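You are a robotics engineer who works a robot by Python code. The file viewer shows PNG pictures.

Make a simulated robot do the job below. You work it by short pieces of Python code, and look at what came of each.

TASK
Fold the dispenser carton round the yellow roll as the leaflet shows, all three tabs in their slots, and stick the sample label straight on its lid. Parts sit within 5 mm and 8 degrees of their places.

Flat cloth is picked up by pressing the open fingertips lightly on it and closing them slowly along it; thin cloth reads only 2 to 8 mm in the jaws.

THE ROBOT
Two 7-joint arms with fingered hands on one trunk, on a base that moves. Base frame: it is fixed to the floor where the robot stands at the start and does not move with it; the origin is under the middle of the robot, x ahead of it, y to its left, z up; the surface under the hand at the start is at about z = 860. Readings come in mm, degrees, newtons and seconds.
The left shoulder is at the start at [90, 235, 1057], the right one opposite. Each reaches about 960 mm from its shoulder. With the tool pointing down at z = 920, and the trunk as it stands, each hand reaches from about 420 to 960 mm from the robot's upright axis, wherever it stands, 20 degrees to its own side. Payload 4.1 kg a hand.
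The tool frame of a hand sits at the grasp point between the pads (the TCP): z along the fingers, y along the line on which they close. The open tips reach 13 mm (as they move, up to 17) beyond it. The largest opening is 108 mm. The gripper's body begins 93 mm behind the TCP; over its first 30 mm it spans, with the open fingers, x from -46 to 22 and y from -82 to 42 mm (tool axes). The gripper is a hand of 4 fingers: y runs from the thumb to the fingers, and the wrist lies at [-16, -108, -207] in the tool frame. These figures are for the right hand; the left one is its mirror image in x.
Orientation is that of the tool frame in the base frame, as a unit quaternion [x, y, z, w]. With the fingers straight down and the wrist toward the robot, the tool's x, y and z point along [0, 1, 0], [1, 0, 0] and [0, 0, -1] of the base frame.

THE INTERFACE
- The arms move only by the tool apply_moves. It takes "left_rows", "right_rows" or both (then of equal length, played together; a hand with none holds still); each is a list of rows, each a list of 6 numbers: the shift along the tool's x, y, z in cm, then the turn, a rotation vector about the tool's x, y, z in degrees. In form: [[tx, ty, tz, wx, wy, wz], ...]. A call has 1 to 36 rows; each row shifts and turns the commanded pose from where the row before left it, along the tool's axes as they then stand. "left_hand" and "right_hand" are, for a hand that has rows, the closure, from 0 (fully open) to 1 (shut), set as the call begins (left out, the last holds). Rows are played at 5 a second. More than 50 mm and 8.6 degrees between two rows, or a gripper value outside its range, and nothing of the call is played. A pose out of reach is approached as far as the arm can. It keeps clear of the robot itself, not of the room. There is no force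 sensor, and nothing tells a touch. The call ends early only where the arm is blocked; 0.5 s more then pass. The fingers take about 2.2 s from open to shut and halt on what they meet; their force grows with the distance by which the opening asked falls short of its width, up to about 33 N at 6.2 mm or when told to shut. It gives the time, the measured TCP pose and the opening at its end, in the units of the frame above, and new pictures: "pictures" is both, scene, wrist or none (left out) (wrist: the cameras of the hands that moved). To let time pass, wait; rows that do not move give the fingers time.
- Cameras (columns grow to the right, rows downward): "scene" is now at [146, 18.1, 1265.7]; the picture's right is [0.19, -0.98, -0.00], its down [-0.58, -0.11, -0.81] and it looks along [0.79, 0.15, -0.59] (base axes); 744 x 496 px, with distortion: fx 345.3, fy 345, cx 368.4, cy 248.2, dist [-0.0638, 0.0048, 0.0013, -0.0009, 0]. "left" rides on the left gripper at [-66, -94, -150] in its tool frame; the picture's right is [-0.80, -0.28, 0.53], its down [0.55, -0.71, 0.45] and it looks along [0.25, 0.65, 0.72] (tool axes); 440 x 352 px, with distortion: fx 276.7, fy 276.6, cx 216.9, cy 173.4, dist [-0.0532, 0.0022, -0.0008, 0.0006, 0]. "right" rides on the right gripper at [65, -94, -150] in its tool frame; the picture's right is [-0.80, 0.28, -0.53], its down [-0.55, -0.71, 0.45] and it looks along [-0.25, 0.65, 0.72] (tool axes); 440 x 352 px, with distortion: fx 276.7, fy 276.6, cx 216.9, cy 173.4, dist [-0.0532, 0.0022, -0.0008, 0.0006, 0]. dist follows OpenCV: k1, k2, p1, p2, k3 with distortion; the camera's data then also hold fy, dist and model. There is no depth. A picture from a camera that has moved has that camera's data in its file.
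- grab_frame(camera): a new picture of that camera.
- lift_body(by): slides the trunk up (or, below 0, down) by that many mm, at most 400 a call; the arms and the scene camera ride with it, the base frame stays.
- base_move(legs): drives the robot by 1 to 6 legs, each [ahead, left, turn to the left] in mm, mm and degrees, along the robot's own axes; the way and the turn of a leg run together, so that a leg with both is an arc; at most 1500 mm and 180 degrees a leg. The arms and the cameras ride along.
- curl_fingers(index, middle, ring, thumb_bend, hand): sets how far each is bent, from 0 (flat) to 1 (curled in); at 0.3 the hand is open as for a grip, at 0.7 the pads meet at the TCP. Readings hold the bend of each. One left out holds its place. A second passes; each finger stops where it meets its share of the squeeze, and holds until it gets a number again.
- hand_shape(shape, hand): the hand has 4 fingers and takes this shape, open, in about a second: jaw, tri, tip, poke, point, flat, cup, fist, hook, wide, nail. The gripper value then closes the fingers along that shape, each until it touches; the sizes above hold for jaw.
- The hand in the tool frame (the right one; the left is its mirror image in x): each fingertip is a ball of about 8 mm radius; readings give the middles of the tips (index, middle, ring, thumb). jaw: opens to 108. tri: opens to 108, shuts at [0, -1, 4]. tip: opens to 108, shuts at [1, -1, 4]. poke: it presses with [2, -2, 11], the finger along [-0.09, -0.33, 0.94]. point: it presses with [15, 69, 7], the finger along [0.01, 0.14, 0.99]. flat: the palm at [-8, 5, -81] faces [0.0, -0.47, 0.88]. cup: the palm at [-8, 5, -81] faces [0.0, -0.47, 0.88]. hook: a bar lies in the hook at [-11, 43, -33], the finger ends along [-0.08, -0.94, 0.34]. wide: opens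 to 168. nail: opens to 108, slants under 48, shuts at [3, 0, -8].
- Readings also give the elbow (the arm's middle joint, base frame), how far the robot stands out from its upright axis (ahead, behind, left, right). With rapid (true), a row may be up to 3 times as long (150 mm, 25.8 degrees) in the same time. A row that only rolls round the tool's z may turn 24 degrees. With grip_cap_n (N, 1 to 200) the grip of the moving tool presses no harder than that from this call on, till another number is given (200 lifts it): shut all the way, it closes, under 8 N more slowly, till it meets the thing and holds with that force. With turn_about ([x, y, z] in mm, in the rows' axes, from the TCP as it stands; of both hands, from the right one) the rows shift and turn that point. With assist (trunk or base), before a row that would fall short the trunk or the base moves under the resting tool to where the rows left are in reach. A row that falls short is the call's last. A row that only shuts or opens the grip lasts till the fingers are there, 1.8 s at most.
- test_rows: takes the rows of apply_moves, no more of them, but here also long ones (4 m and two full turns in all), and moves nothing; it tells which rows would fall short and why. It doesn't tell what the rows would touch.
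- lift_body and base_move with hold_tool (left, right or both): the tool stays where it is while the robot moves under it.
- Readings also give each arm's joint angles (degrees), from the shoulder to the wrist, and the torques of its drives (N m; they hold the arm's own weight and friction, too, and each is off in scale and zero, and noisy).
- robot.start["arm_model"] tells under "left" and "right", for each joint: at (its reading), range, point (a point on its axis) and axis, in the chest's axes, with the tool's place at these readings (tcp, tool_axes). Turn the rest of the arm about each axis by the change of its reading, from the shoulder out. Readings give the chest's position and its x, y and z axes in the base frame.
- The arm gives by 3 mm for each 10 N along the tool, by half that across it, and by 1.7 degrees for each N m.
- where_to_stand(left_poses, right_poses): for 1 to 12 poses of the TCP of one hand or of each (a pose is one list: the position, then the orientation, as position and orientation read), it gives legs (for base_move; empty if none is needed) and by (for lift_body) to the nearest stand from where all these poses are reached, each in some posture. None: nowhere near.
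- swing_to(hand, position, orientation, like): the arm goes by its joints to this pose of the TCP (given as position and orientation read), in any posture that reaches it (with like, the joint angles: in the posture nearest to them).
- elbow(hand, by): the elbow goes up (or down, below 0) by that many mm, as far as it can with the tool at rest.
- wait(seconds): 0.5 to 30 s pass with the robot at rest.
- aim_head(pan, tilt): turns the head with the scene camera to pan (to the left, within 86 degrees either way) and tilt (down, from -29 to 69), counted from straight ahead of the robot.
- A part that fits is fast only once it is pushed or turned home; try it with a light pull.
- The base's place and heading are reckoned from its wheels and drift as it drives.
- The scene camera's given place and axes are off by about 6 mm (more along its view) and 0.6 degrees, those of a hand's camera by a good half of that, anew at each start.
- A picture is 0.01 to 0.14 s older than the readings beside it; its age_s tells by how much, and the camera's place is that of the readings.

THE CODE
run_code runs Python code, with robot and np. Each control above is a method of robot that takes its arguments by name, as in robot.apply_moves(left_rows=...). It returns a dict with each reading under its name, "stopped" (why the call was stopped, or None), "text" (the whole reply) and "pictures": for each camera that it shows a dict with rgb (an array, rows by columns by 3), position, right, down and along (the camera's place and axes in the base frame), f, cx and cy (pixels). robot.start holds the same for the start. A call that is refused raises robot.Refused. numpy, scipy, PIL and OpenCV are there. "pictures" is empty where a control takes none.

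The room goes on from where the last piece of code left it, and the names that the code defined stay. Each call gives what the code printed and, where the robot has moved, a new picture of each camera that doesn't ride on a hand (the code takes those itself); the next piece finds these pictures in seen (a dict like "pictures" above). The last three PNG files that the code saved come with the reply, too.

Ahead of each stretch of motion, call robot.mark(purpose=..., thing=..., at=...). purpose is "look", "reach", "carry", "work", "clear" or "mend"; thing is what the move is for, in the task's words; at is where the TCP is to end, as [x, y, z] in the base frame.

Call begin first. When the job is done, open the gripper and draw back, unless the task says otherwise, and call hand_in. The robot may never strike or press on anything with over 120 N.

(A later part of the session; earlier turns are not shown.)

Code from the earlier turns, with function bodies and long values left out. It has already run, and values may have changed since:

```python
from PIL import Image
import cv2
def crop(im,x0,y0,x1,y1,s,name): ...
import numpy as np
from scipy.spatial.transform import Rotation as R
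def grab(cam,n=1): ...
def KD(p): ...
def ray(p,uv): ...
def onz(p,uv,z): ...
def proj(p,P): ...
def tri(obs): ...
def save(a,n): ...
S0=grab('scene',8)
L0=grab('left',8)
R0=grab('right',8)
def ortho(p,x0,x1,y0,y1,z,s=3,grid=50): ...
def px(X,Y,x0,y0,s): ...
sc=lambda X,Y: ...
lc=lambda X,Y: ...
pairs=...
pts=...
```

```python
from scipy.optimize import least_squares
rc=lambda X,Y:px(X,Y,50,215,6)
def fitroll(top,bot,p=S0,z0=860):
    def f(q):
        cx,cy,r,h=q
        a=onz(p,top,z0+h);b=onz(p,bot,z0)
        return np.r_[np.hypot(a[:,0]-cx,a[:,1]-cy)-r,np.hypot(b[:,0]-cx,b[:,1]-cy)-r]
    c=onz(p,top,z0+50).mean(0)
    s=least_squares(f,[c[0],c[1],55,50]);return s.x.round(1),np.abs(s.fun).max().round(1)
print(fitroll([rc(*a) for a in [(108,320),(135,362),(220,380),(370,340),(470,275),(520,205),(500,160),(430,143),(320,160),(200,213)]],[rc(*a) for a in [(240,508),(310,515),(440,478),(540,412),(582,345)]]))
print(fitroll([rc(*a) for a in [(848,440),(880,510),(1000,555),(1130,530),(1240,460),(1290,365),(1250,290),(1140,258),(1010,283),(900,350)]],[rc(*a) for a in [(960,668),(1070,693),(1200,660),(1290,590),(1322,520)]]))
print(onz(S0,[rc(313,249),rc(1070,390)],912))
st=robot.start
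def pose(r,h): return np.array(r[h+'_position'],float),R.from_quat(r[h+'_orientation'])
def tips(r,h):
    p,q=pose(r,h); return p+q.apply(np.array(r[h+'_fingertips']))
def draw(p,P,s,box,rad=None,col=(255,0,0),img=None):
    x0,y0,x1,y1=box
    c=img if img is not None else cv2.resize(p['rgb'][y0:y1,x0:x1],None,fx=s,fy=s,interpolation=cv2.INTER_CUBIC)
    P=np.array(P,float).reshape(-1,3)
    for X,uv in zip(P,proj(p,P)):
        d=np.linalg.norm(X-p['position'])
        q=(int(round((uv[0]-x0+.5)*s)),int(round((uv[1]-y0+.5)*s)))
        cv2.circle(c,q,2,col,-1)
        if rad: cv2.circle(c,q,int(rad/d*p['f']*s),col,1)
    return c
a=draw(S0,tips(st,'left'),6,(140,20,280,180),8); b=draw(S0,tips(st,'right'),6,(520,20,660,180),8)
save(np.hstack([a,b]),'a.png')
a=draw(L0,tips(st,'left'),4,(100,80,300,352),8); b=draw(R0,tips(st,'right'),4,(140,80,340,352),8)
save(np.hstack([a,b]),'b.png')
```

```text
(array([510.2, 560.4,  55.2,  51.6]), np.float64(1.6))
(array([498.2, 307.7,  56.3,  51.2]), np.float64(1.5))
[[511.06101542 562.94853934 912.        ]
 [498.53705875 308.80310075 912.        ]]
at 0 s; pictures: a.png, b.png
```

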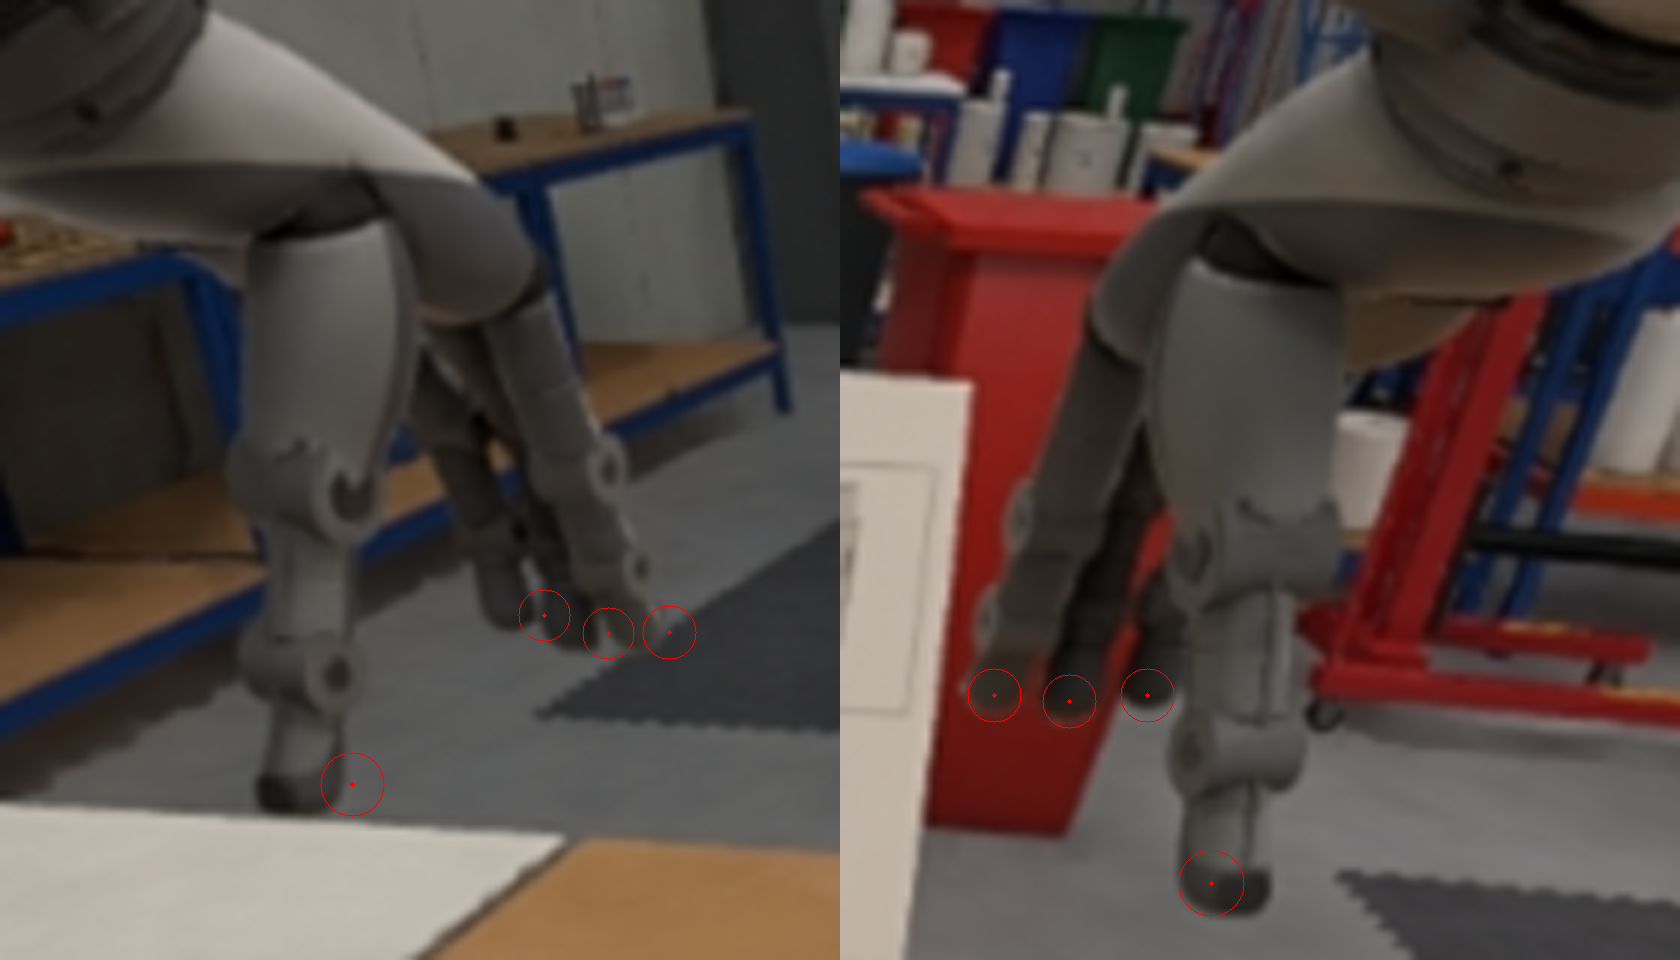

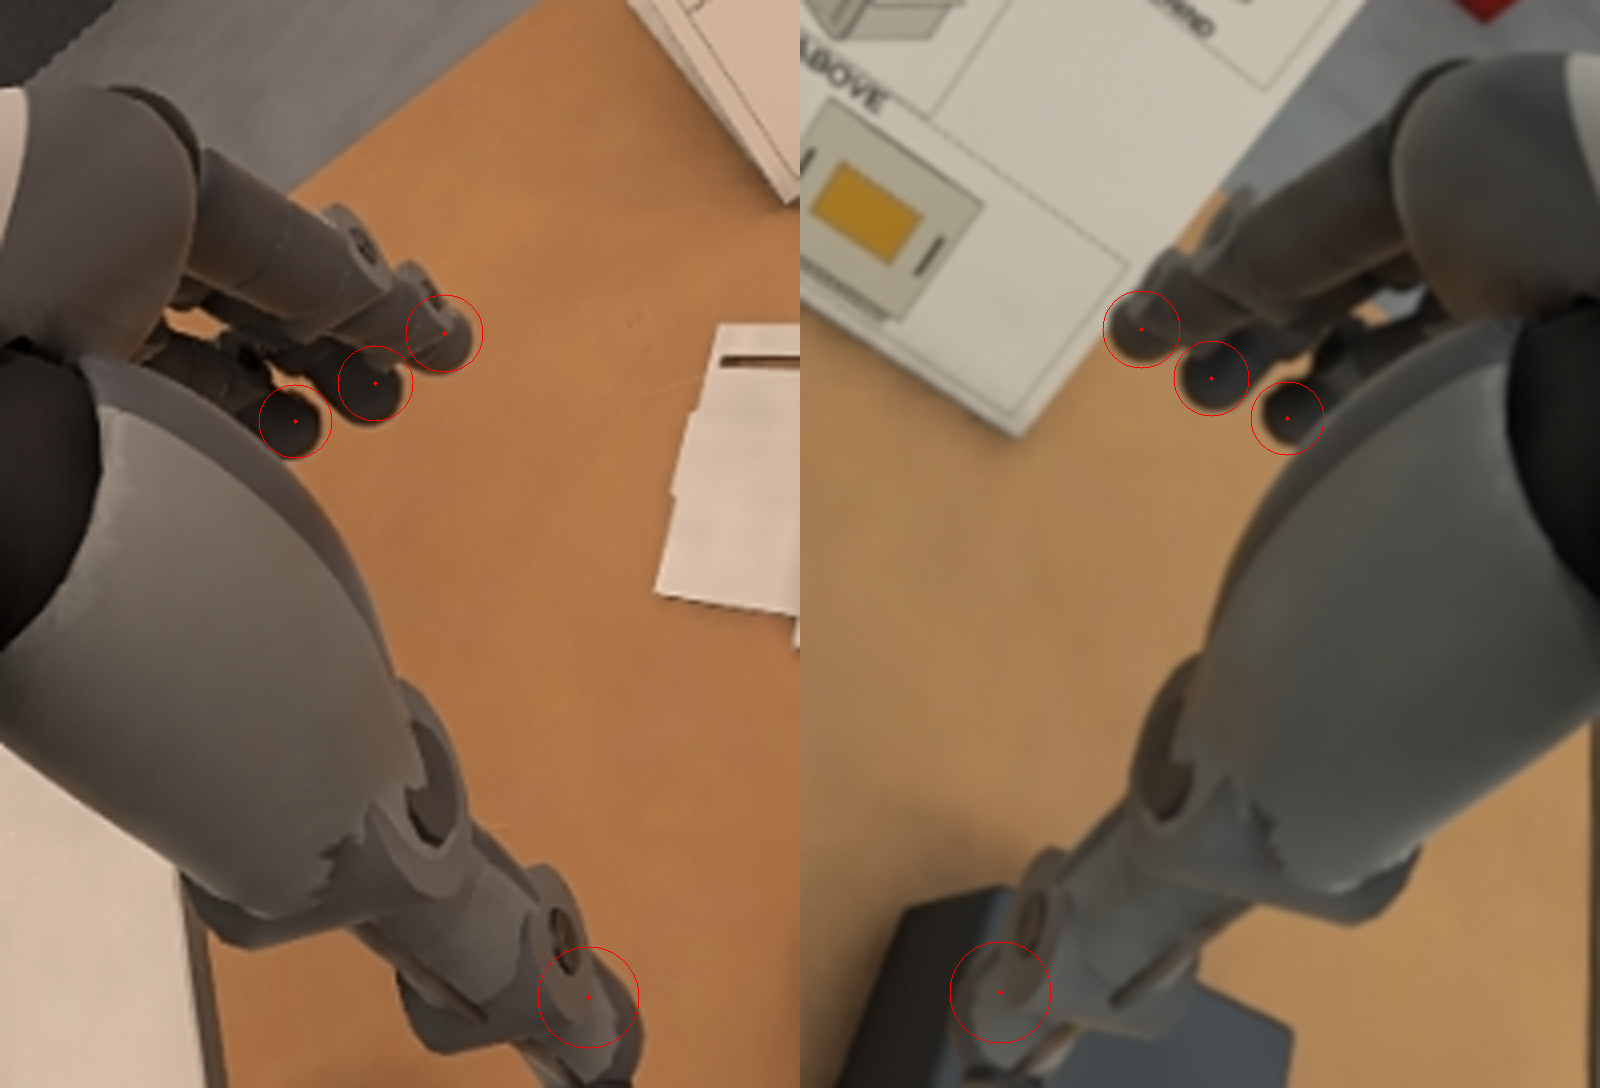

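```python
from scipy.spatial.transform import Slerp
from scipy.interpolate import PchipInterpolator, CubicSpline
def corr(p,q):
    "q: 3 shift (camera axes), 3 rot (deg, camera axes)"
    M=np.stack([p['right'],p['down'],p['along']],1)
    M2=M@R.from_rotvec(np.radians(q[3:])).as_matrix()
    o=dict(p); o['position']=np.array(p['position'])+M@q[:3]; o['right'],o['down'],o['along']=M2.T
    return o
la=lambda X,Y:px(X,Y,140,20,6); ra=lambda X,Y:px(X-840,Y,520,20,6)
tl=tips(st,'left'); tr=tips(st,'right')
obsS=[(S0,tl[0],la(628,618)),(S0,tl[1],la(568,622)),(S0,tl[2],la(508,603)),(S0,tl[3],la(298,785)),(S0,tr[0],ra(994,688)),(S0,tr[1],ra(1075,690)),(S0,tr[2],ra(1157,685)),(S0,tr[3],ra(1226,885))]
lb=lambda X,Y:px(X,Y,100,80,4); rb=lambda X,Y:px(X-800,Y,140,80,4)
obsL=[(L0,tl[0],lb(440,340)),(L0,tl[1],lb(370,390)),(L0,tl[2],lb(290,426))]
def res(x):
    qs,ql,zt=x[:6],x[6:12],x[12]
    r=[qs/np.array([4,4,8,.4,.4,.4]),ql/np.array([2,2,4,.25,.25,.25]),[(zt-860)/3]]
    for p,X,uv in obsS: r.append((proj(corr(p,qs),X)[0]-uv)/1.0)
    for p,X,uv in obsL: r.append((proj(corr(p,ql),X)[0]-uv)/1.5)
    for k,(a,b) in pairs.items():
        if k=='leaf':continue
        r.append((onz(corr(S0,qs),sc(*a),zt+1.5)-onz(corr(L0,ql),lc(*b),zt+1.5))[0,:2]/1.0)
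    return np.concatenate(r)
s=least_squares(res,np.r_[np.zeros(12),860]); print(s.x.round(2),np.abs(s.fun).round(1))
QS=s.x[:6];QL=s.x[6:12];ZT=s.x[12]
S0c=corr(S0,QS)
for k,a in pts.items(): print(k,onz(S0c,sc(*a),ZT+1.5)[0].round(1))
for k,(a,b) in pairs.items(): print(k,onz(S0c,sc(*a),ZT+1.5)[0].round(1))
print(fitroll([rc(*a) for a in [(108,320),(135,362),(220,380),(370,340),(470,275),(520,205),(500,160),(430,143),(320,160),(200,213)]],[rc(*a) for a in [(240,508),(310,515),(440,478),(540,412),(582,345)]],S0c,ZT))
print(fitroll([rc(*a) for a in [(848,440),(880,510),(1000,555),(1130,530),(1240,460),(1290,365),(1250,290),(1140,258),(1010,283),(900,350)]],[rc(*a) for a in [(960,668),(1070,693),(1200,660),(1290,590),(1322,520)]],S0c,ZT))
```

```text
[ 2.4900e+00 -4.1200e+00  1.1930e+01 -2.2000e-01  2.4000e-01  1.1000e-01
  6.9000e-01 -1.0700e+00  4.2500e+00  4.0000e-02 -5.0000e-02 -9.0000e-02
  8.6113e+02] [0.6 1.  1.5 0.5 0.6 0.3 0.3 0.5 1.1 0.1 0.2 0.3 0.4 0.6 0.7 0.2 0.4 0.8
 0.4 0.5 0.8 0.7 0.3 0.1 0.5 0.4 0.1 0.4 0.9 0.1 0.3 0.1 0.2 0.1 0.2 0.8
 0.6 0.3 0.6 0.1 1.  0.2 0.3 0.1 0.8 0.5 0.1]
bwL [552.9 160.9 862.6]
bwR [647.9  83.  862.6]
sLb [506.2 197.9 862.6]
sLf [431.9 108.1 862.6]
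sLh [477.5  69.6 862.6]
bFL [470.3  59.2 862.6]
bFR [564.2 -18.  862.6]
sRh [573.5 -10.2 862.6]
sRb [693.6  43.9 862.6]
sRf [619.1 -45.6 862.6]
slotL [508.2  41.9 862.6]
slotR [540.1  14.9 862.6]
tL1 [480.3 168.2 862.6]
tL2 [468.6 168.7 862.6]
tL3 [453.4 151.1 862.6]
tL4 [457.1 138.6 862.6]
ffL [708.5 349.1 862.6]
ffR [803.1 271.8 862.6]
lidFL [661.4 309.3 862.6]
lidFR [774.1 219.5 862.6]
lidBR [694.4 124.5 862.6]
lidBL [584.3 215.  862.6]
leaf [838.3 220.8 862.6]
(array([517.3, 548.5,  54.1,  50.7]), np.float64(1.4))
(array([504.7, 300.6,  55.2,  50.5]), np.float64(1.4))
at 0 s; pictures: none, as the robot has not moved
```

```python
def nz(v): v=np.array(v,float); return v/np.linalg.norm(v)
Z=np.array([0,0,1.])
def Rz(a): return R.from_euler('z',a,degrees=True)
DOWN=R.from_matrix(np.array([[0,1,0],[1,0,0],[0,0,-1.]]).T)
def ori(yaw,pitch=0,roll=0):
    "yaw of tool y; pitch>0: fingers swing forward (toward tool y); roll about tool y"
    return Rz(yaw)*DOWN*R.from_euler('x',-pitch,degrees=True)*R.from_euler('y',roll,degrees=True)
CMD={h:pose(st,h) for h in('left','right')}
LAST=st
def sample(start,wps,v=200,w=35,n=None,ease=True,smooth=True):
    P=np.array([start[0]]+[np.array(p,float) for p,q in wps]); Q=[start[1]]+[q for p,q in wps]
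    d=[max(np.linalg.norm(P[i+1]-P[i])/v,np.degrees((Q[i].inv()*Q[i+1]).magnitude())/w,1e-3) for i in range(len(wps))]
    t=np.r_[0,np.cumsum(d)]
    fp=PchipInterpolator(t,P) if (smooth and len(P)>2) else (lambda x:np.stack([np.interp(x,t,P[:,k]) for k in range(3)],-1))
    sl=Slerp(t,R.concatenate(Q))
    N=n or max(1,int(np.ceil(t[-1]*5+(1 if ease else 0))))
    while True:
        if ease and N>=3:
            wv=np.ones(N); wv[0]=wv[-1]=.5
        else: wv=np.ones(N)
        ts=np.clip(np.cumsum(wv)/wv.sum()*t[-1],0,t[-1])
        out=[(np.array(fp(x)),sl(x)) for x in ts]
        rows=torows(start,out)
        a=np.array(rows)
        if n or (np.linalg.norm(a[:,:3],axis=1).max()<4.9 and np.linalg.norm(a[:,3:],axis=1).max()<8.5): return out
        N+=1
def torows(start,poses):
    rows=[];p,q=start
    for p2,q2 in poses:
        rows.append(list(np.r_[q.inv().apply(p2-p)/10,np.degrees((q.inv()*q2).as_rotvec())].astype(float))); p,q=p2,q2
    return rows
def show(r,hands=('left','right')):
    if r.get('stopped'): print('STOPPED',r['stopped'])
    for h in hands:
        if h+'_position' not in r: continue
        p,q=pose(r,h); c=CMD[h]
        print(h,p,'err',(p-c[0]).round(1),np.degrees((q*c[1].inv()).as_rotvec()).round(1),'open',r[h+'_opening'],r[h+'_shape'],'j',r[h+'_joint angles'],'elb',r[h+'_elbow'])
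def play(L=None,Rr=None,lh=None,rh=None,**kw):
    global LAST
    n=max(len(L or []),len(Rr or []))
    a={}
    seq={}
    for h,ps,g in(('left',L,lh),('right',Rr,rh)):
        if ps is None and g is not None: ps=[CMD[h]]*max(n,1)
        if ps is not None: seq[h]=list(ps)+[ps[-1]]*(max(n,1)-len(ps))
    n=max(n,1)
    for i in range(0,n,36):
        a={}
        for h,g in(('left',lh),('right',rh)):
            if h in seq:
                a[h+'_rows']=torows(CMD[h],seq[h][i:i+36])
                if g is not None: a[h+'_hand']=g
        r=robot.apply_moves(**a,**kw); LAST=r
        for h in seq: CMD[h]=seq[h][i:i+36][-1]
        if r['stopped']:
            print(r['text'][:600]); break
    show(r,tuple(seq)); return r
def path(h,wps,**k): return sample(CMD[h],wps,**k)
def test(h,wps,start=None):
    r=robot.test_rows(**{h+'_rows':torows(start or CMD[h],[(np.array(p,float),q) for p,q in wps])}); print(r['text'][:700])
AM=robot.start['arm_model']
def fk(h,j,chest=None):
    m=AM[h]; T=np.eye(4); P=[]
    for a0,a,pt,ax in zip(m['at'],j,m['point'],m['axis']):
        pt=np.array(pt); P.append(T[:3,:3]@pt+T[:3,3])
        Rm=R.from_rotvec(nz(ax)*np.radians(a-a0)).as_matrix(); M=np.eye(4);M[:3,:3]=Rm;M[:3,3]=pt-Rm@pt; T=T@M
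    c=np.array(LAST['chest position']) if chest is None else chest; A=np.array(LAST['chest axes']).T
    p=T[:3,:3]@np.array(m['tcp'])+T[:3,3]; Rt=T[:3,:3]@np.array(m['tool_axes']).T
    return c+A@p,R.from_matrix(A@Rt),[c+A@x for x in P]
def ik(h,p,q,j0=None,chest=None):
    j0=np.array(LAST[h+'_joint angles'] if j0 is None else j0,float); rg=np.array(AM[h]['range'])
    def f(j):
        a,b,_=fk(h,j,chest); return np.r_[a-p,200*(b*q.inv()).as_rotvec(),0.01*(j-j0)]
    s=least_squares(f,np.clip(j0,rg[:,0]+1.1,rg[:,1]-1.1),bounds=(rg[:,0]+1,rg[:,1]-1))
    return s.x,np.linalg.norm(s.fun[:6])
for h in('left','right'): print(fk(h,st[h+'_joint angles'])[0],st[h+'_position'])
print(ori(0,20).apply([0,0,1]),ori(0,0,20).apply([0,0,1]))
test('left',[([525,520,1000],ori(10)),([517,549,885],ori(10)),([517,549,970],ori(10)),([563,76,970],ori(-39)),([563,76,885],ori(-39))])
test('left',[([563,76,970],ori(-39)),([460,160,900],ori(-39)),([460,160,865],ori(-39))])
```

```text
[ 590.17339623  316.14454299 1111.04189852] [593.6, 315.2, 1108.3]
[ 630.488424   -157.02334332 1111.31567281] [635.6, -156.2, 1107.8]
[ 0.34202014  0.         -0.93969262] [ 0.          0.34202014 -0.93969262]
every row is in reach
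left fingertips at the last pose, as now bent (base frame): [[606.0, 31.0, 882.0], [619.0, 45.0, 882.0], [630.0, 59.0, 886.0], [522.0, 120.0, 884.0]]
left hand would fall short: row 2, 3 (row 2: joint 4, 6 at its end (1 is at the shoulder); short by 47.0 mm and 0.0 degrees; another posture of the arm reaches the last pose; with assist the robot looks for a place from which the rows are in reach)
left fingertips at the last pose, as now bent (base frame): [[503.0, 115.0, 862.0], [516.0, 129.0, 862.0], [527.0, 143.0, 866.0], [418.0, 204.0, 863.0]]
at 0 s; pictures: scene
```

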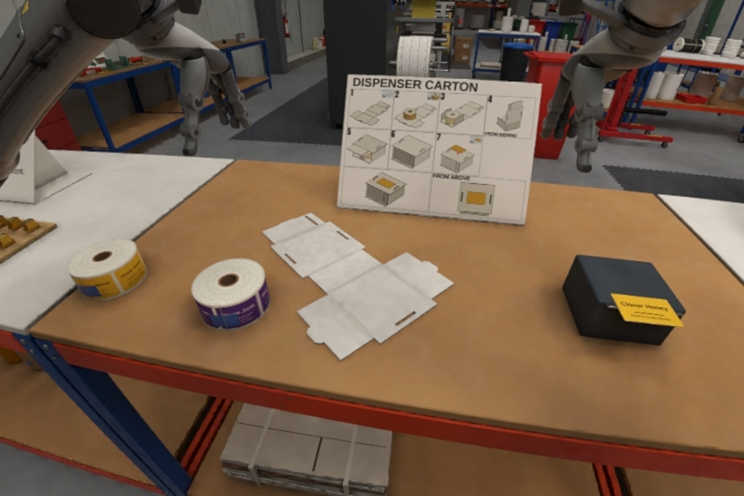

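```python
c0=np.array(st['chest position'])
def chk(h,p,q,dz,dx=0,dy=0,j0=None):
    ch=c0+[dx,dy,dz]; j,e=ik(h,np.array(p,float),q,j0=j0,chest=ch); P=fk(h,j,ch)[2]
    return f"{e:5.1f} j{j.round(0)} elb{P[3].round(0)}"
for dz in(0,120,200):
    print('dz',dz)
    for h,p,q in [('left',[517,549,885],ori(10)),('left',[563,76,885],ori(-39)),('left',[460,160,865],ori(-39)),('left',[460,160,865],ori(-100)),('left',[650,260,865],ori(-39)),('right',[650,0,865],ori(-39)),('right',[650,0,865],ori(50)),('right',[650,0,865],ori(140)),('right',[563,76,915],ori(50,40)),('right',[520,-300,930],ori(0,70))]:
        print(h,p,chk(h,p,q,dz))
```

```text
dz 0
left [517, 549, 885]   0.0 j[ 42. 114. -59. 124.  69. -39.  54.] elb[  82.  596. 1188.]
left [563, 76, 885]   0.0 j[ 56.  45. -41. 131.  58. -88.  43.] elb[388. 443. 932.]
left [460, 160, 865]  28.9 j[  35.   33.  -12.  143.   62. -114.   30.] elb[318. 415. 800.]
left [460, 160, 865]   0.0 j[ 40.  47. -15. 132. 101. -97. -22.] elb[321. 486. 875.]
left [650, 260, 865]   0.0 j[ 45.  58. -27. 113.  71. -77.  13.] elb[317. 522. 937.]
right [650, 0, 865]   0.0 j[  85.   26.  -62.   82. -130.  111.  -79.] elb[ 474. -267. 1055.]
right [650, 0, 865]   0.1 j[  83.   45.  -71.   86.  -94.   54. -171.] elb[ 442. -389. 1074.]
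right [650, 0, 865]   0.0 j[ 116.   12. -142.   46. -163.  -86. -121.] elb[ 441. -136. 1196.]
right [563, 76, 915]   0.0 j[  59.   44.  -47.  121. -146.   45. -136.] elb[ 403. -427.  943.]
right [520, -300, 930]   0.0 j[  -9.   24.   19.  143. -161.   29. -167.] elb[  34. -401.  697.]
dz 120
left [517, 549, 885]   0.0 j[ 12. 104. -42. 120.  45. -33.  69.] elb[ 106.  615. 1238.]
left [563, 76, 885]   0.0 j[ 44.  43. -50. 127.  42. -78.  40.] elb[346. 448. 983.]
left [460, 160, 865]   0.0 j[  13.   11.  -13.  143.   27. -113.   -0.] elb[187. 299. 802.]
left [460, 160, 865]   0.0 j[ 31.  50. -28. 130.  89. -84. -33.] elb[273. 505. 967.]
left [650, 260, 865]   0.0 j[ 37.  55. -35. 110.  62. -65.  10.] elb[ 290.  520. 1009.]
right [650, 0, 865]   0.0 j[  75.   22.  -66.   81. -139.  104.  -76.] elb[ 465. -265. 1098.]
right [650, 0, 865]   0.0 j[  74.   41.  -75.   83. -102.   45. -171.] elb[ 441. -383. 1127.]
right [650, 0, 865]   0.0 j[ 105.    7. -145.   41. -163.  -80. -126.] elb[ 457. -126. 1235.]
right [563, 76, 915]   0.0 j[  46.   40.  -51.  117. -158.   36. -139.] elb[ 361. -426.  980.]
right [520, -300, 930]   4.0 j[ -19.   21.    9.  128. -163.    4. -171.] elb[ -33. -379.  820.]
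dz 200
left [517, 549, 885]   0.0 j[ -6.  60.  -0. 114.  41. -64.  33.] elb[  69.  571. 1050.]
left [563, 76, 885]   0.0 j[ 38.  41. -55. 122.  34. -71.  37.] elb[ 318.  444. 1024.]
left [460, 160, 865]   0.0 j[ 19.  53. -49. 138.  28. -68.  35.] elb[ 202.  522. 1018.]
left [460, 160, 865]   0.0 j[ 27.  50. -37. 125.  82. -76. -40.] elb[ 254.  506. 1031.]
left [650, 260, 865]   0.0 j[ 33.  52. -40. 105.  57. -57.   7.] elb[ 278.  510. 1059.]
right [650, 0, 865]   0.0 j[  69.   19.  -68.   76. -145.   98.  -75.] elb[ 452. -257. 1131.]
right [650, 0, 865]   0.0 j[  73.   38.  -86.   78. -101.   34. -171.] elb[ 445. -366. 1189.]
right [650, 0, 865]   7.0 j[  96.    4. -146.   34. -163.  -78. -128.] elb[ 460. -125. 1248.]
right [563, 76, 915]   0.0 j[  38.   36.  -52.  110. -163.   27. -144.] elb[ 324. -417. 1008.]
right [520, -300, 930]  11.5 j[ -21.   23.    4.  116. -163.  -11. -171.] elb[ -43. -385.  905.]
at 0 s; pictures: none, as the robot has not moved
```

```python
robot.mark(purpose="reach",thing="yellow roll",at=[517,549,885])
r=robot.lift_body(by=160,hold_tool="both"); LAST=r; show(r); print(r['chest position'])
r=robot.aim_head(pan=11,tilt=49); LAST=r
S1=grab('scene',6); st1=r
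r=robot.hand_shape(shape="wide",hand="left"); LAST=r; print(r['left_fingertips'],r['left_opening'])
for h in('left','right'): CMD[h]=pose(r,h)
play(path('left',[([515,540,1010],ori(0))]))
L1=grab('left',4); stL1=LAST
save(cv2.resize(L1['rgb'],None,fx=3,fy=3,interpolation=cv2.INTER_CUBIC),'l.png')
save(cv2.resize(S1['rgb'],None,fx=2,fy=2,interpolation=cv2.INTER_CUBIC),'s.png')
```

```text
left [ 595.9  316.9 1108. ] err [ 2.3  1.7 -0.3] [-0.1  0.1  0. ] open 107.6 jaw j [46.8, 68.7, -23.4, 129.1, 62.3, -94.9, 57.4] elb [285.0, 560.4, 1150.5]
right [ 634.5 -156.9 1106.5] err [-1.1 -0.7 -1.3] [0.  0.  0.1] open 108.0 jaw j [78.5, 58.8, -51.2, 103.2, -114.7, 88.0, -122.4] elb [390.8, -470.4, 1244.7]
[5.2, 0.7, 1200.9]
[[-8.8, 89.0, -17.4], [10.2, 90.7, -17.0], [28.2, 90.2, -19.9], [11.0, -90.2, -15.9]] 163.8
left [ 514.3  539.  1012.5] err [-0.7 -1.   2.5] [-0.1  0.1  0.2] open 167.3 wide j [-8.3, 80.2, 15.2, 122.1, 68.2, -68.1, 29.0] elb [74.2, 619.3, 1141.2]
at 8 s; pictures: scene, l.png, s.png
```

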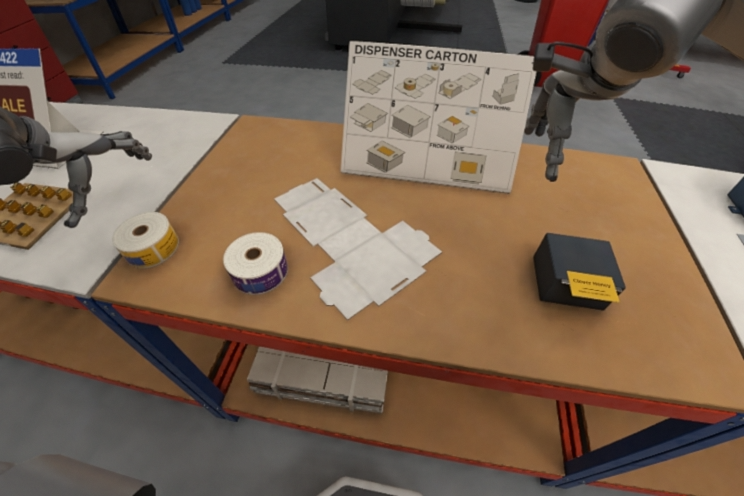

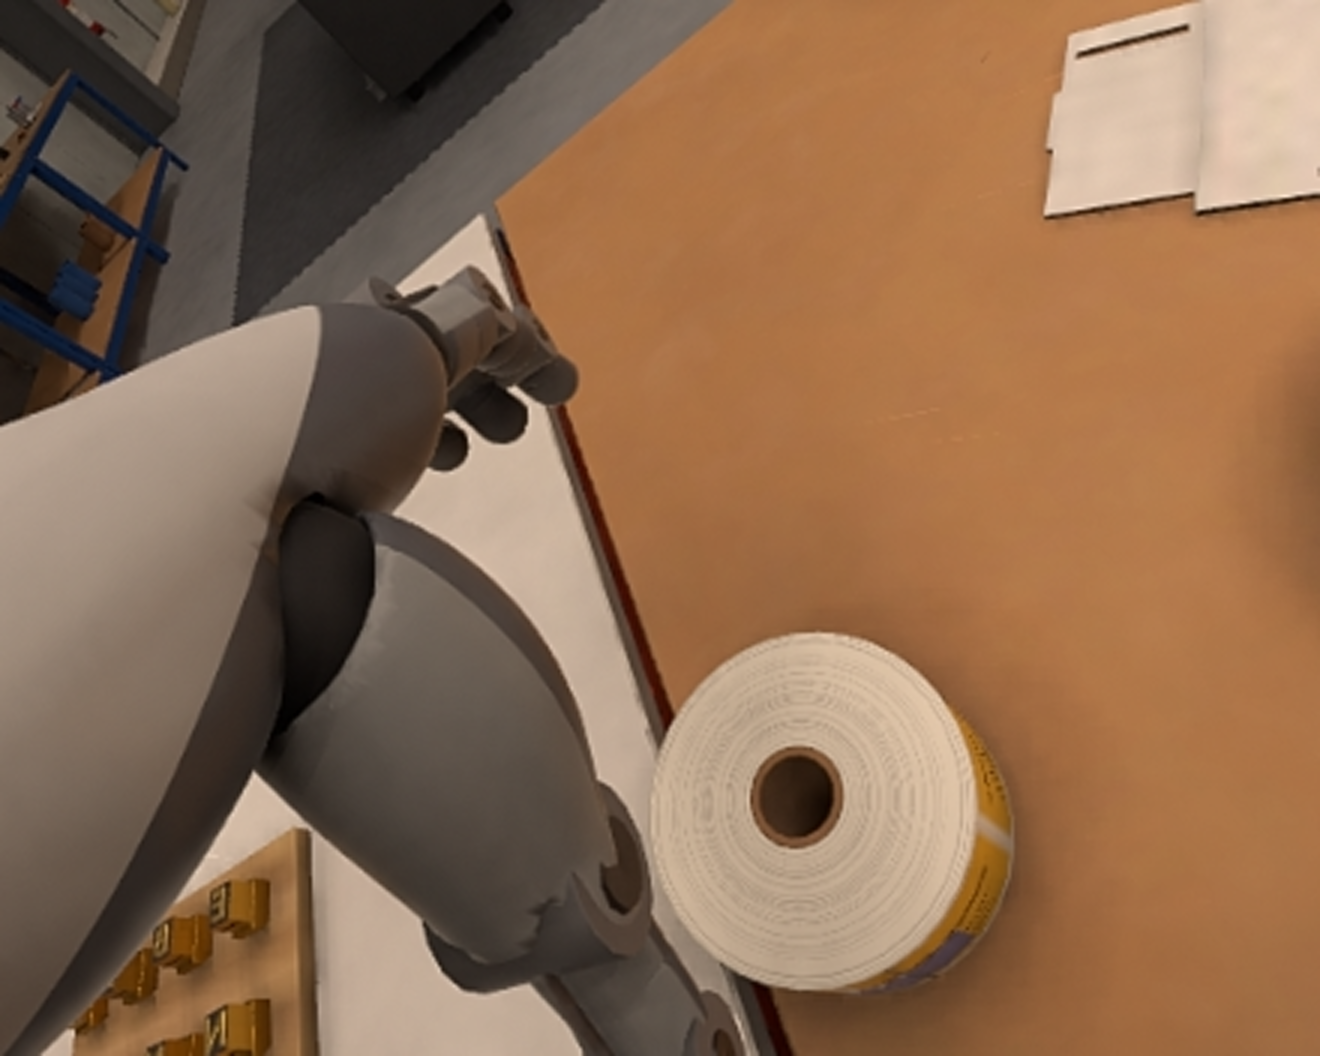

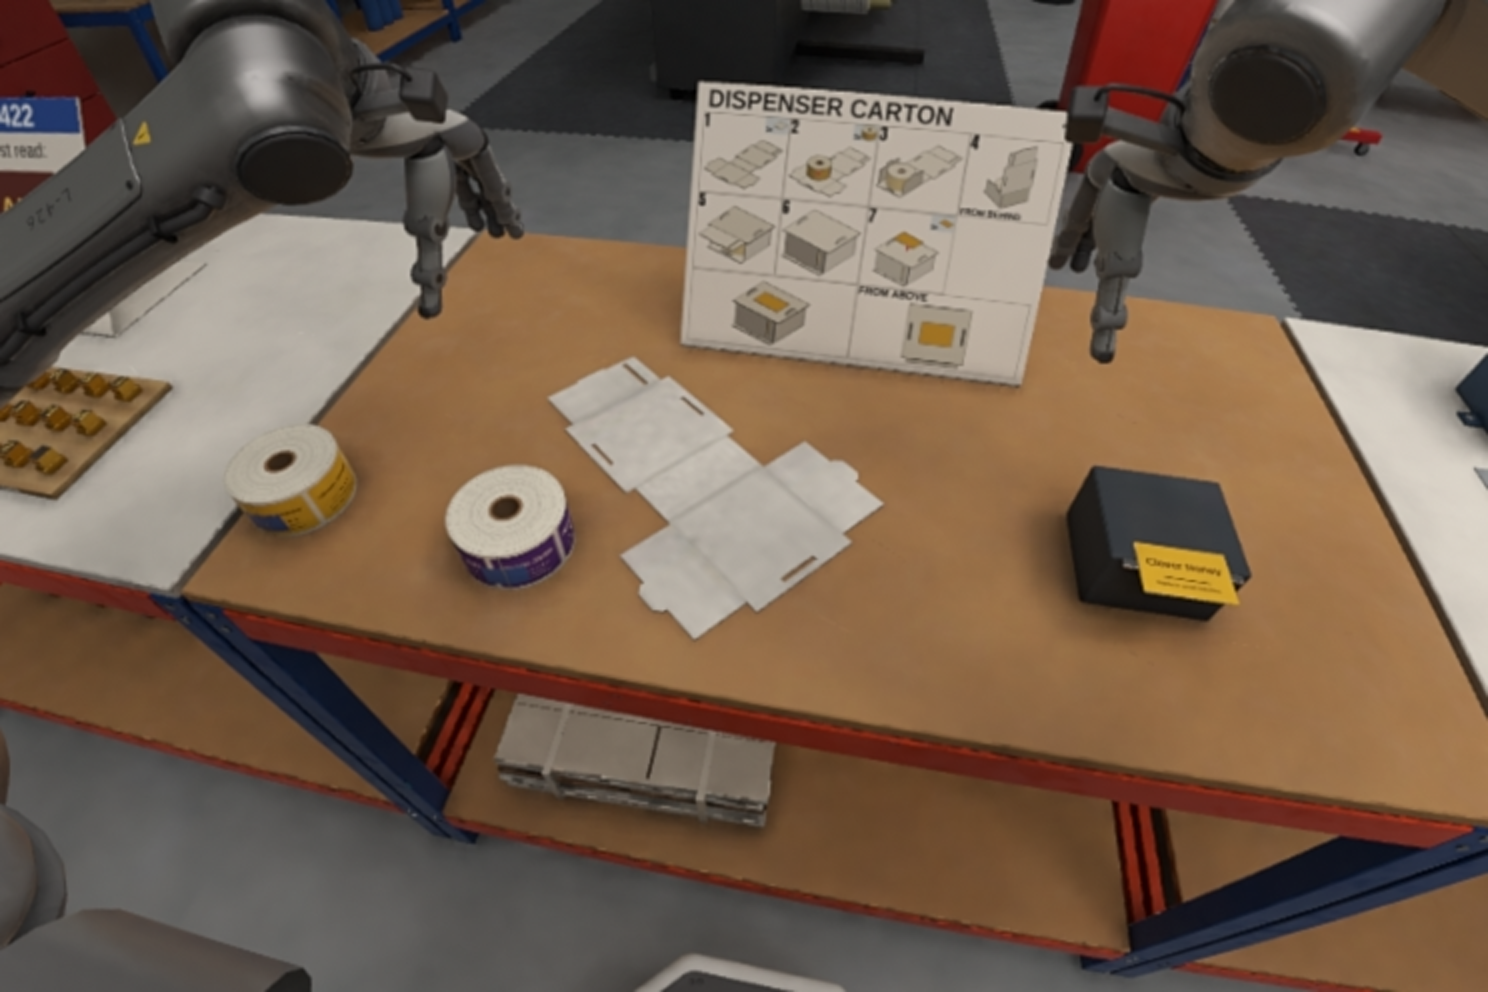

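```python
from scipy.ndimage import map_coordinates, gaussian_filter
# carton frame: a = to the carton's right (seen from its front), u = to its back
G=dict(w=61.5,d=60.5,sd=58.5,h=60,tab=10,tb=17,tt=11.5,lip=12,hb=61,ld=123,lw=72,hf=60,ft=3)
def outline(g):
    w,d,sd,h=g['w'],g['d'],g['sd'],g['h']
    u1=d+g['hb'];u2=u1+g['ld'];u3=u2+g['hf']
    half=[(0,-d-g['lip']),(w,-d-g['lip']),(w,-sd),(w+h,-sd),(w+h,-g['tb']),(w+h+g['tab'],-g['tt']),(w+h+g['tab'],g['tt']),(w+h,g['tb']),(w+h,sd),(w,sd),(w,u1),(g['lw'],u1),(g['lw'],u2),(w,u2),(w,u3),(17,u3),(17,u3+g['ft']),(0,u3+g['ft'])]
    return np.array(half+[(-a,u) for a,u in half[-2:0:-1]])
def toW(c,pts,z=None):
    "c=(x,y,heading of u), pts (a,u[,z])"
    pts=np.atleast_2d(np.array(pts,float)); t=np.radians(c[2]); eu=np.array([np.cos(t),np.sin(t)]); ea=np.array([np.sin(t),-np.cos(t)])
    xy=np.array(c[:2])+pts[:,:1]*ea+pts[:,1:2]*eu
    return np.c_[xy,(ZT+pts[:,2]) if z is None else np.full(len(xy),z)]
def edge_samples(g,step=6):
    o=outline(g); S=[]
    o0=outline(G)
    for i in range(len(o)):
        L=np.linalg.norm(o0[(i+1)%len(o)]-o0[i])
        if L<9: continue
        n=max(1,int((L-6)/step))
        for t in (3+(np.arange(n)+.5)/n*(L-6))/L: S.append((i,t))
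    return S
ES=edge_samples(G)
def epts(g,c,z):
    o=outline(g); i=np.array([e[0] for e in ES]); t=np.array([e[1] for e in ES])[:,None]
    A=o[i];B=o[(i+1)%len(o)]; P=A+t*(B-A); T=(B-A)/np.linalg.norm(B-A,axis=1,keepdims=True)
    return toW(c,P,z),toW(c,P+T,z),toW(c,P+np.c_[T[:,1],-T[:,0]],z)
def measure(p,P,PT,PN,rng=4):
    "edge from white card (inside) to table (outside) in the blue channel"
    im=gaussian_filter(p['rgb'][...,2].astype(float),0.5); H,W=im.shape
    uv=proj(p,P); t=proj(p,PT)-uv; t/=np.linalg.norm(t,axis=1,keepdims=True); n=np.c_[t[:,1],-t[:,0]]
    n*=np.sign(((proj(p,PN)-uv)*n).sum(1))[:,None]
    ss=np.arange(-rng,rng+.01,.25); out=[]
    front=(P-p['position'])@p['along']/np.linalg.norm(P-p['position'],axis=1)
    for k in range(len(P)):
        q=uv[k]+ss[:,None]*n[k]
        if front[k]<.6 or q.min()<2 or q[:,0].max()>W-3 or q[:,1].max()>H-3: continue
        v=map_coordinates(im,[q[:,1],q[:,0]],order=1); gr=-np.gradient(v); m=gr.argmax()
        if m<3 or m>len(ss)-4 or gr[m]<5 or v[max(0,m-6)]<120: continue
        w=np.clip(gr[m-3:m+4],0,None)**2; s0=(w*ss[m-3:m+4]).sum()/w.sum()
        out.append((k,uv[k]+s0*n[k],n[k]))
    if not out: return None
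    return np.array([o[0] for o in out]),np.array([o[1] for o in out]),np.array([o[2] for o in out])
S2=grab('scene',6); R1=grab('right',4)
sb=lambda X,Y:px(X,Y,0,0,2)
t1l=tips(st1,'left'); t1r=tips(st1,'right')
a=draw(corr(S1,QS),t1l,6,(170,50,290,180),8); b=draw(corr(S1,QS),t1r,6,(490,60,610,190),8)
save(np.hstack([a,b]),'a.png')
C=np.array([563,76,50.6])
views=[('s',S0),('s',S1),('l',L0),('l',L1),('r',R0)]
keys=list(G); QR=np.zeros(6)
x=np.r_[QS,QL,QR,ZT+1.5,C,[G[k] for k in keys]]
def unpack(x): return {'s':x[:6],'l':x[6:12],'r':x[12:18]},x[18],x[19:22],dict(zip(keys,x[22:]))
obsR=[(R0,tr[0],rb(1141,329)),(R0,tr[1],rb(1213,378)),(R0,tr[2],rb(1291,415))]
def bundle(x,views,its=(6,4,3)):
    for rng in its:
        q,z,c,g=unpack(x); E=epts(g,c,z)
        M=[measure(corr(p,q[k]),*E,rng=rng) for k,p in views]
        def res(x):
            q,z,c,g=unpack(x); P=epts(g,c,z)[0]
            r=[q['s']/np.array([4,4,8,.4,.4,.4]),q['l']/np.array([2,2,4,.25,.25,.25]),q['r']/np.array([2,2,4,.25,.25,.25]),[(z-861.5)/3],np.array([g[k]-G[k] for k in keys])/5]
            for ob,k in((obsS,'s'),(obsL,'l'),(obsR,'r')):
                for p,X,uv in ob: r.append((proj(corr(p,q[k]),X)[0]-uv)/1.0)
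            for (k,p),m in zip(views,M):
                if m is None: continue
                r.append(((proj(corr(p,q[k]),P[m[0]])-m[1])*m[2]).sum(1)/2.0)
            return np.concatenate(r)
        s=least_squares(res,x,loss='soft_l1'); x=s.x
    print([None if m is None else len(m[0]) for m in M],np.sqrt(np.mean(s.fun**2)).round(2))
    q,z,c,g=unpack(x); print({k:v.round(2) for k,v in q.items()},z.round(1),c.round(1),{k:round(float(v),1) for k,v in g.items()})
    return x
x=bundle(x,views)
q,z,c,g=unpack(x)
def poly(p,P,img,s,box,col=(255,0,0),closed=True):
    uv=proj(p,P); q=((uv-np.array(box[:2])+.5)*s*16).round().astype(np.int32)
    cv2.polylines(img,[q],closed,col,1,cv2.LINE_AA,4); return img
def big(p,s,box=None):
    box=box or (0,0,p['rgb'].shape[1],p['rgb'].shape[0])
    return cv2.resize(p['rgb'][box[1]:box[3],box[0]:box[2]],None,fx=s,fy=s,interpolation=cv2.INTER_CUBIC)
bx=(250,195,470,370); save(poly(corr(S0,q['s']),toW(c,outline(g),z),big(S0,6,bx),6,bx),'b.png')
l3=lambda X,Y:px(X,Y,0,0,3)
print(fitroll([l3(*a) for a in [(820,631),(730,657),(668,735),(651,820),(680,915),(745,975),(830,990),(920,950),(972,870),(975,780),(935,690),(880,645)]],[l3(*a) for a in [(1013,830),(1000,900),(950,960),(1003,770)]],corr(L1,q['l']),z-1.5))
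print(tri([(corr(L1,q['l']),l3(797,797)),(corr(S1,q['s']),sb(280,461)),(corr(S0,q['s']),rc(313,249))]))
```

```text
[176, 176, 86, 35, 14] 0.18
{'s': array([ 1.73, -3.14, 11.8 , -0.15,  0.32,  0.09]), 'l': array([ 0.67, -1.36,  0.84, -0.01,  0.03, -0.02]), 'r': array([-0.31,  0.06,  4.09,  0.06,  0.05,  0.23])} 864.5 [560.6  75.9  50.5] {'w': 61.1, 'd': 59.7, 'sd': 58.3, 'h': 59.5, 'tab': 10.8, 'tb': 18.9, 'tt': 13.4, 'lip': 11.9, 'hb': 60.3, 'ld': 123.9, 'lw': 72.0, 'hf': 59.6, 'ft': 3.3}
(array([515.2, 550.6,  55.7,  46.1]), np.float64(1.1))
(array([515.68517942, 549.26010346, 912.78635449]), [np.float64(2.3), np.float64(1.1), np.float64(1.2)])
at 8 s; pictures: a.png, b.png
```

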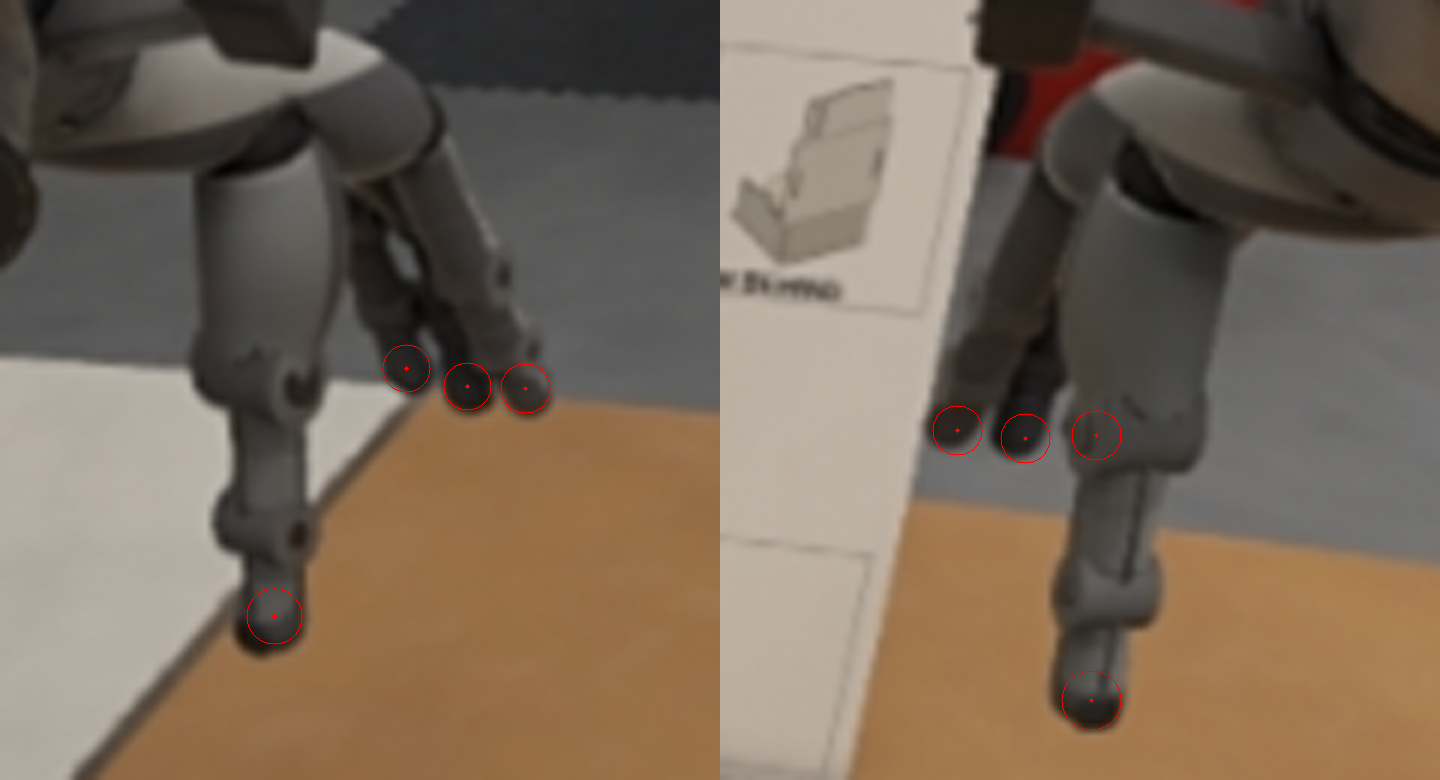

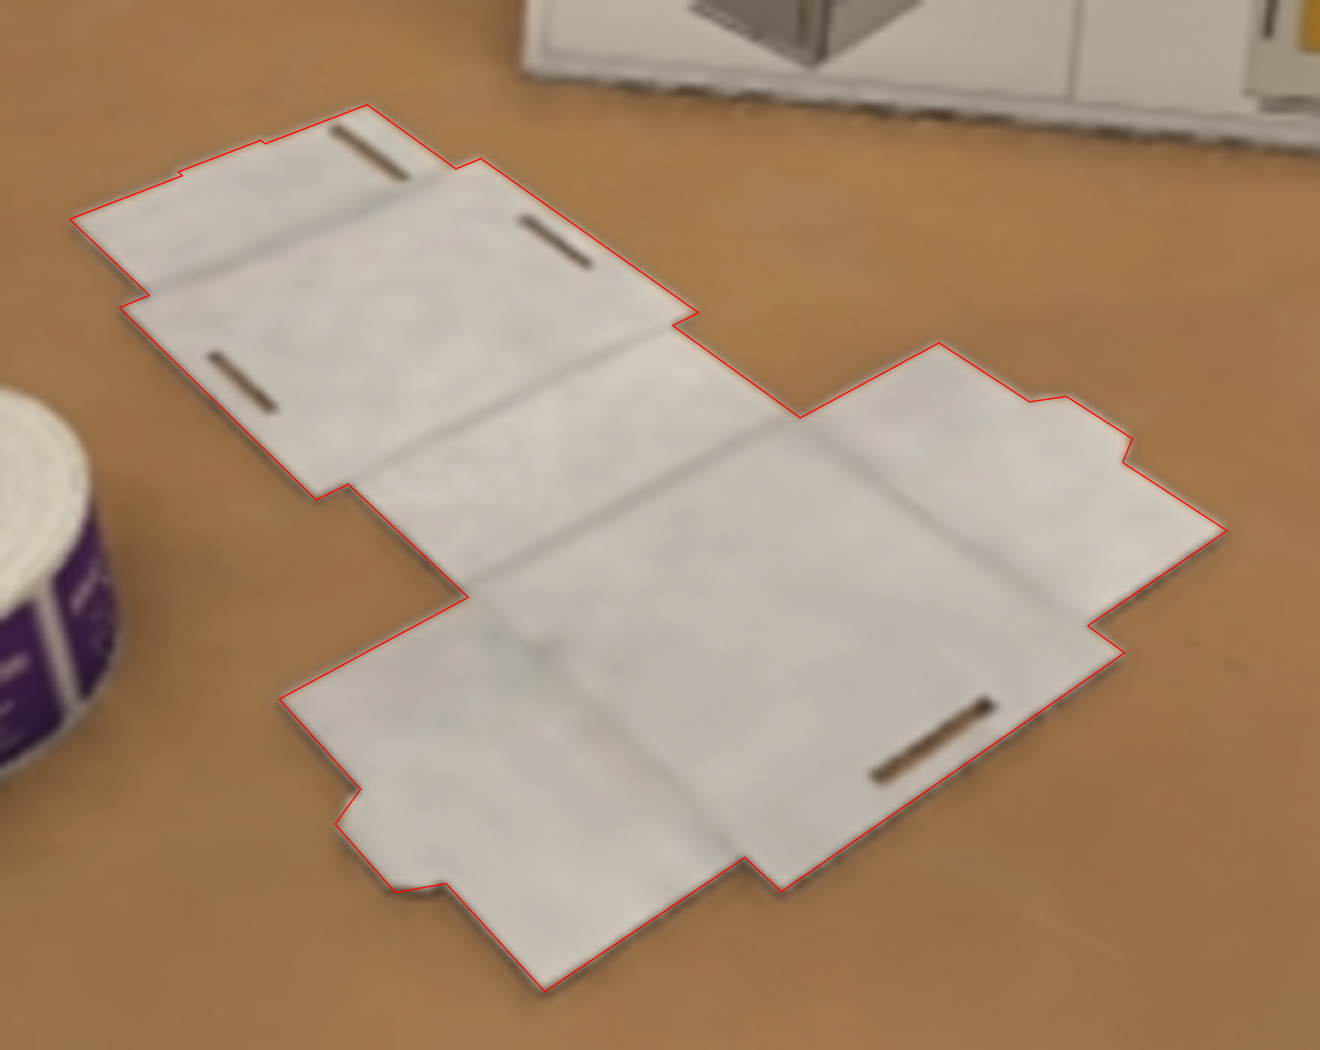

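```python
QS,QL,QR=q['s'],q['l'],q['r']; G1=dict(g); C=c.copy()
play(path('left',[([515.5,542,885],ori(0))],v=160),lh=0.08)
r=play(lh=0.5,grip_cap_n=20)
r=robot.wait(seconds=0.5); LAST=r; show(r,('left',)); print(r['left_fingertips'])
L2=grab('left',3); save(big(L2,3),'l.png')
```

```text
left [515.2 544.6 888.1] err [-0.3  2.6  3.1] [-0.2 -0.2  0. ] open 154.1 wide j [-8.5, 70.4, 2.1, 117.6, 54.2, -59.2, 26.6] elb [65.8, 602.3, 1068.8]
left [515.2 544.8 888.1] err [-0.3  2.8  3.1] [-0.2 -0.2  0.2] open 83.9 wide j [-8.5, 70.3, 2.2, 117.5, 54.2, -59.2, 26.6] elb [65.8, 602.3, 1068.8]
left [515.2 544.8 888.1] err [-0.3  2.8  3.1] [-0.2 -0.2  0.2] open 84.4 wide j [-8.5, 70.3, 2.2, 117.5, 54.2, -59.2, 26.6] elb [65.8, 602.3, 1068.8]
[[-8.7, 50.3, 3.7], [10.6, 48.9, 4.3], [26.8, 49.1, 0.0], [5.6, -49.9, 2.6]]
at 13 s; pictures: scene, l.png
```

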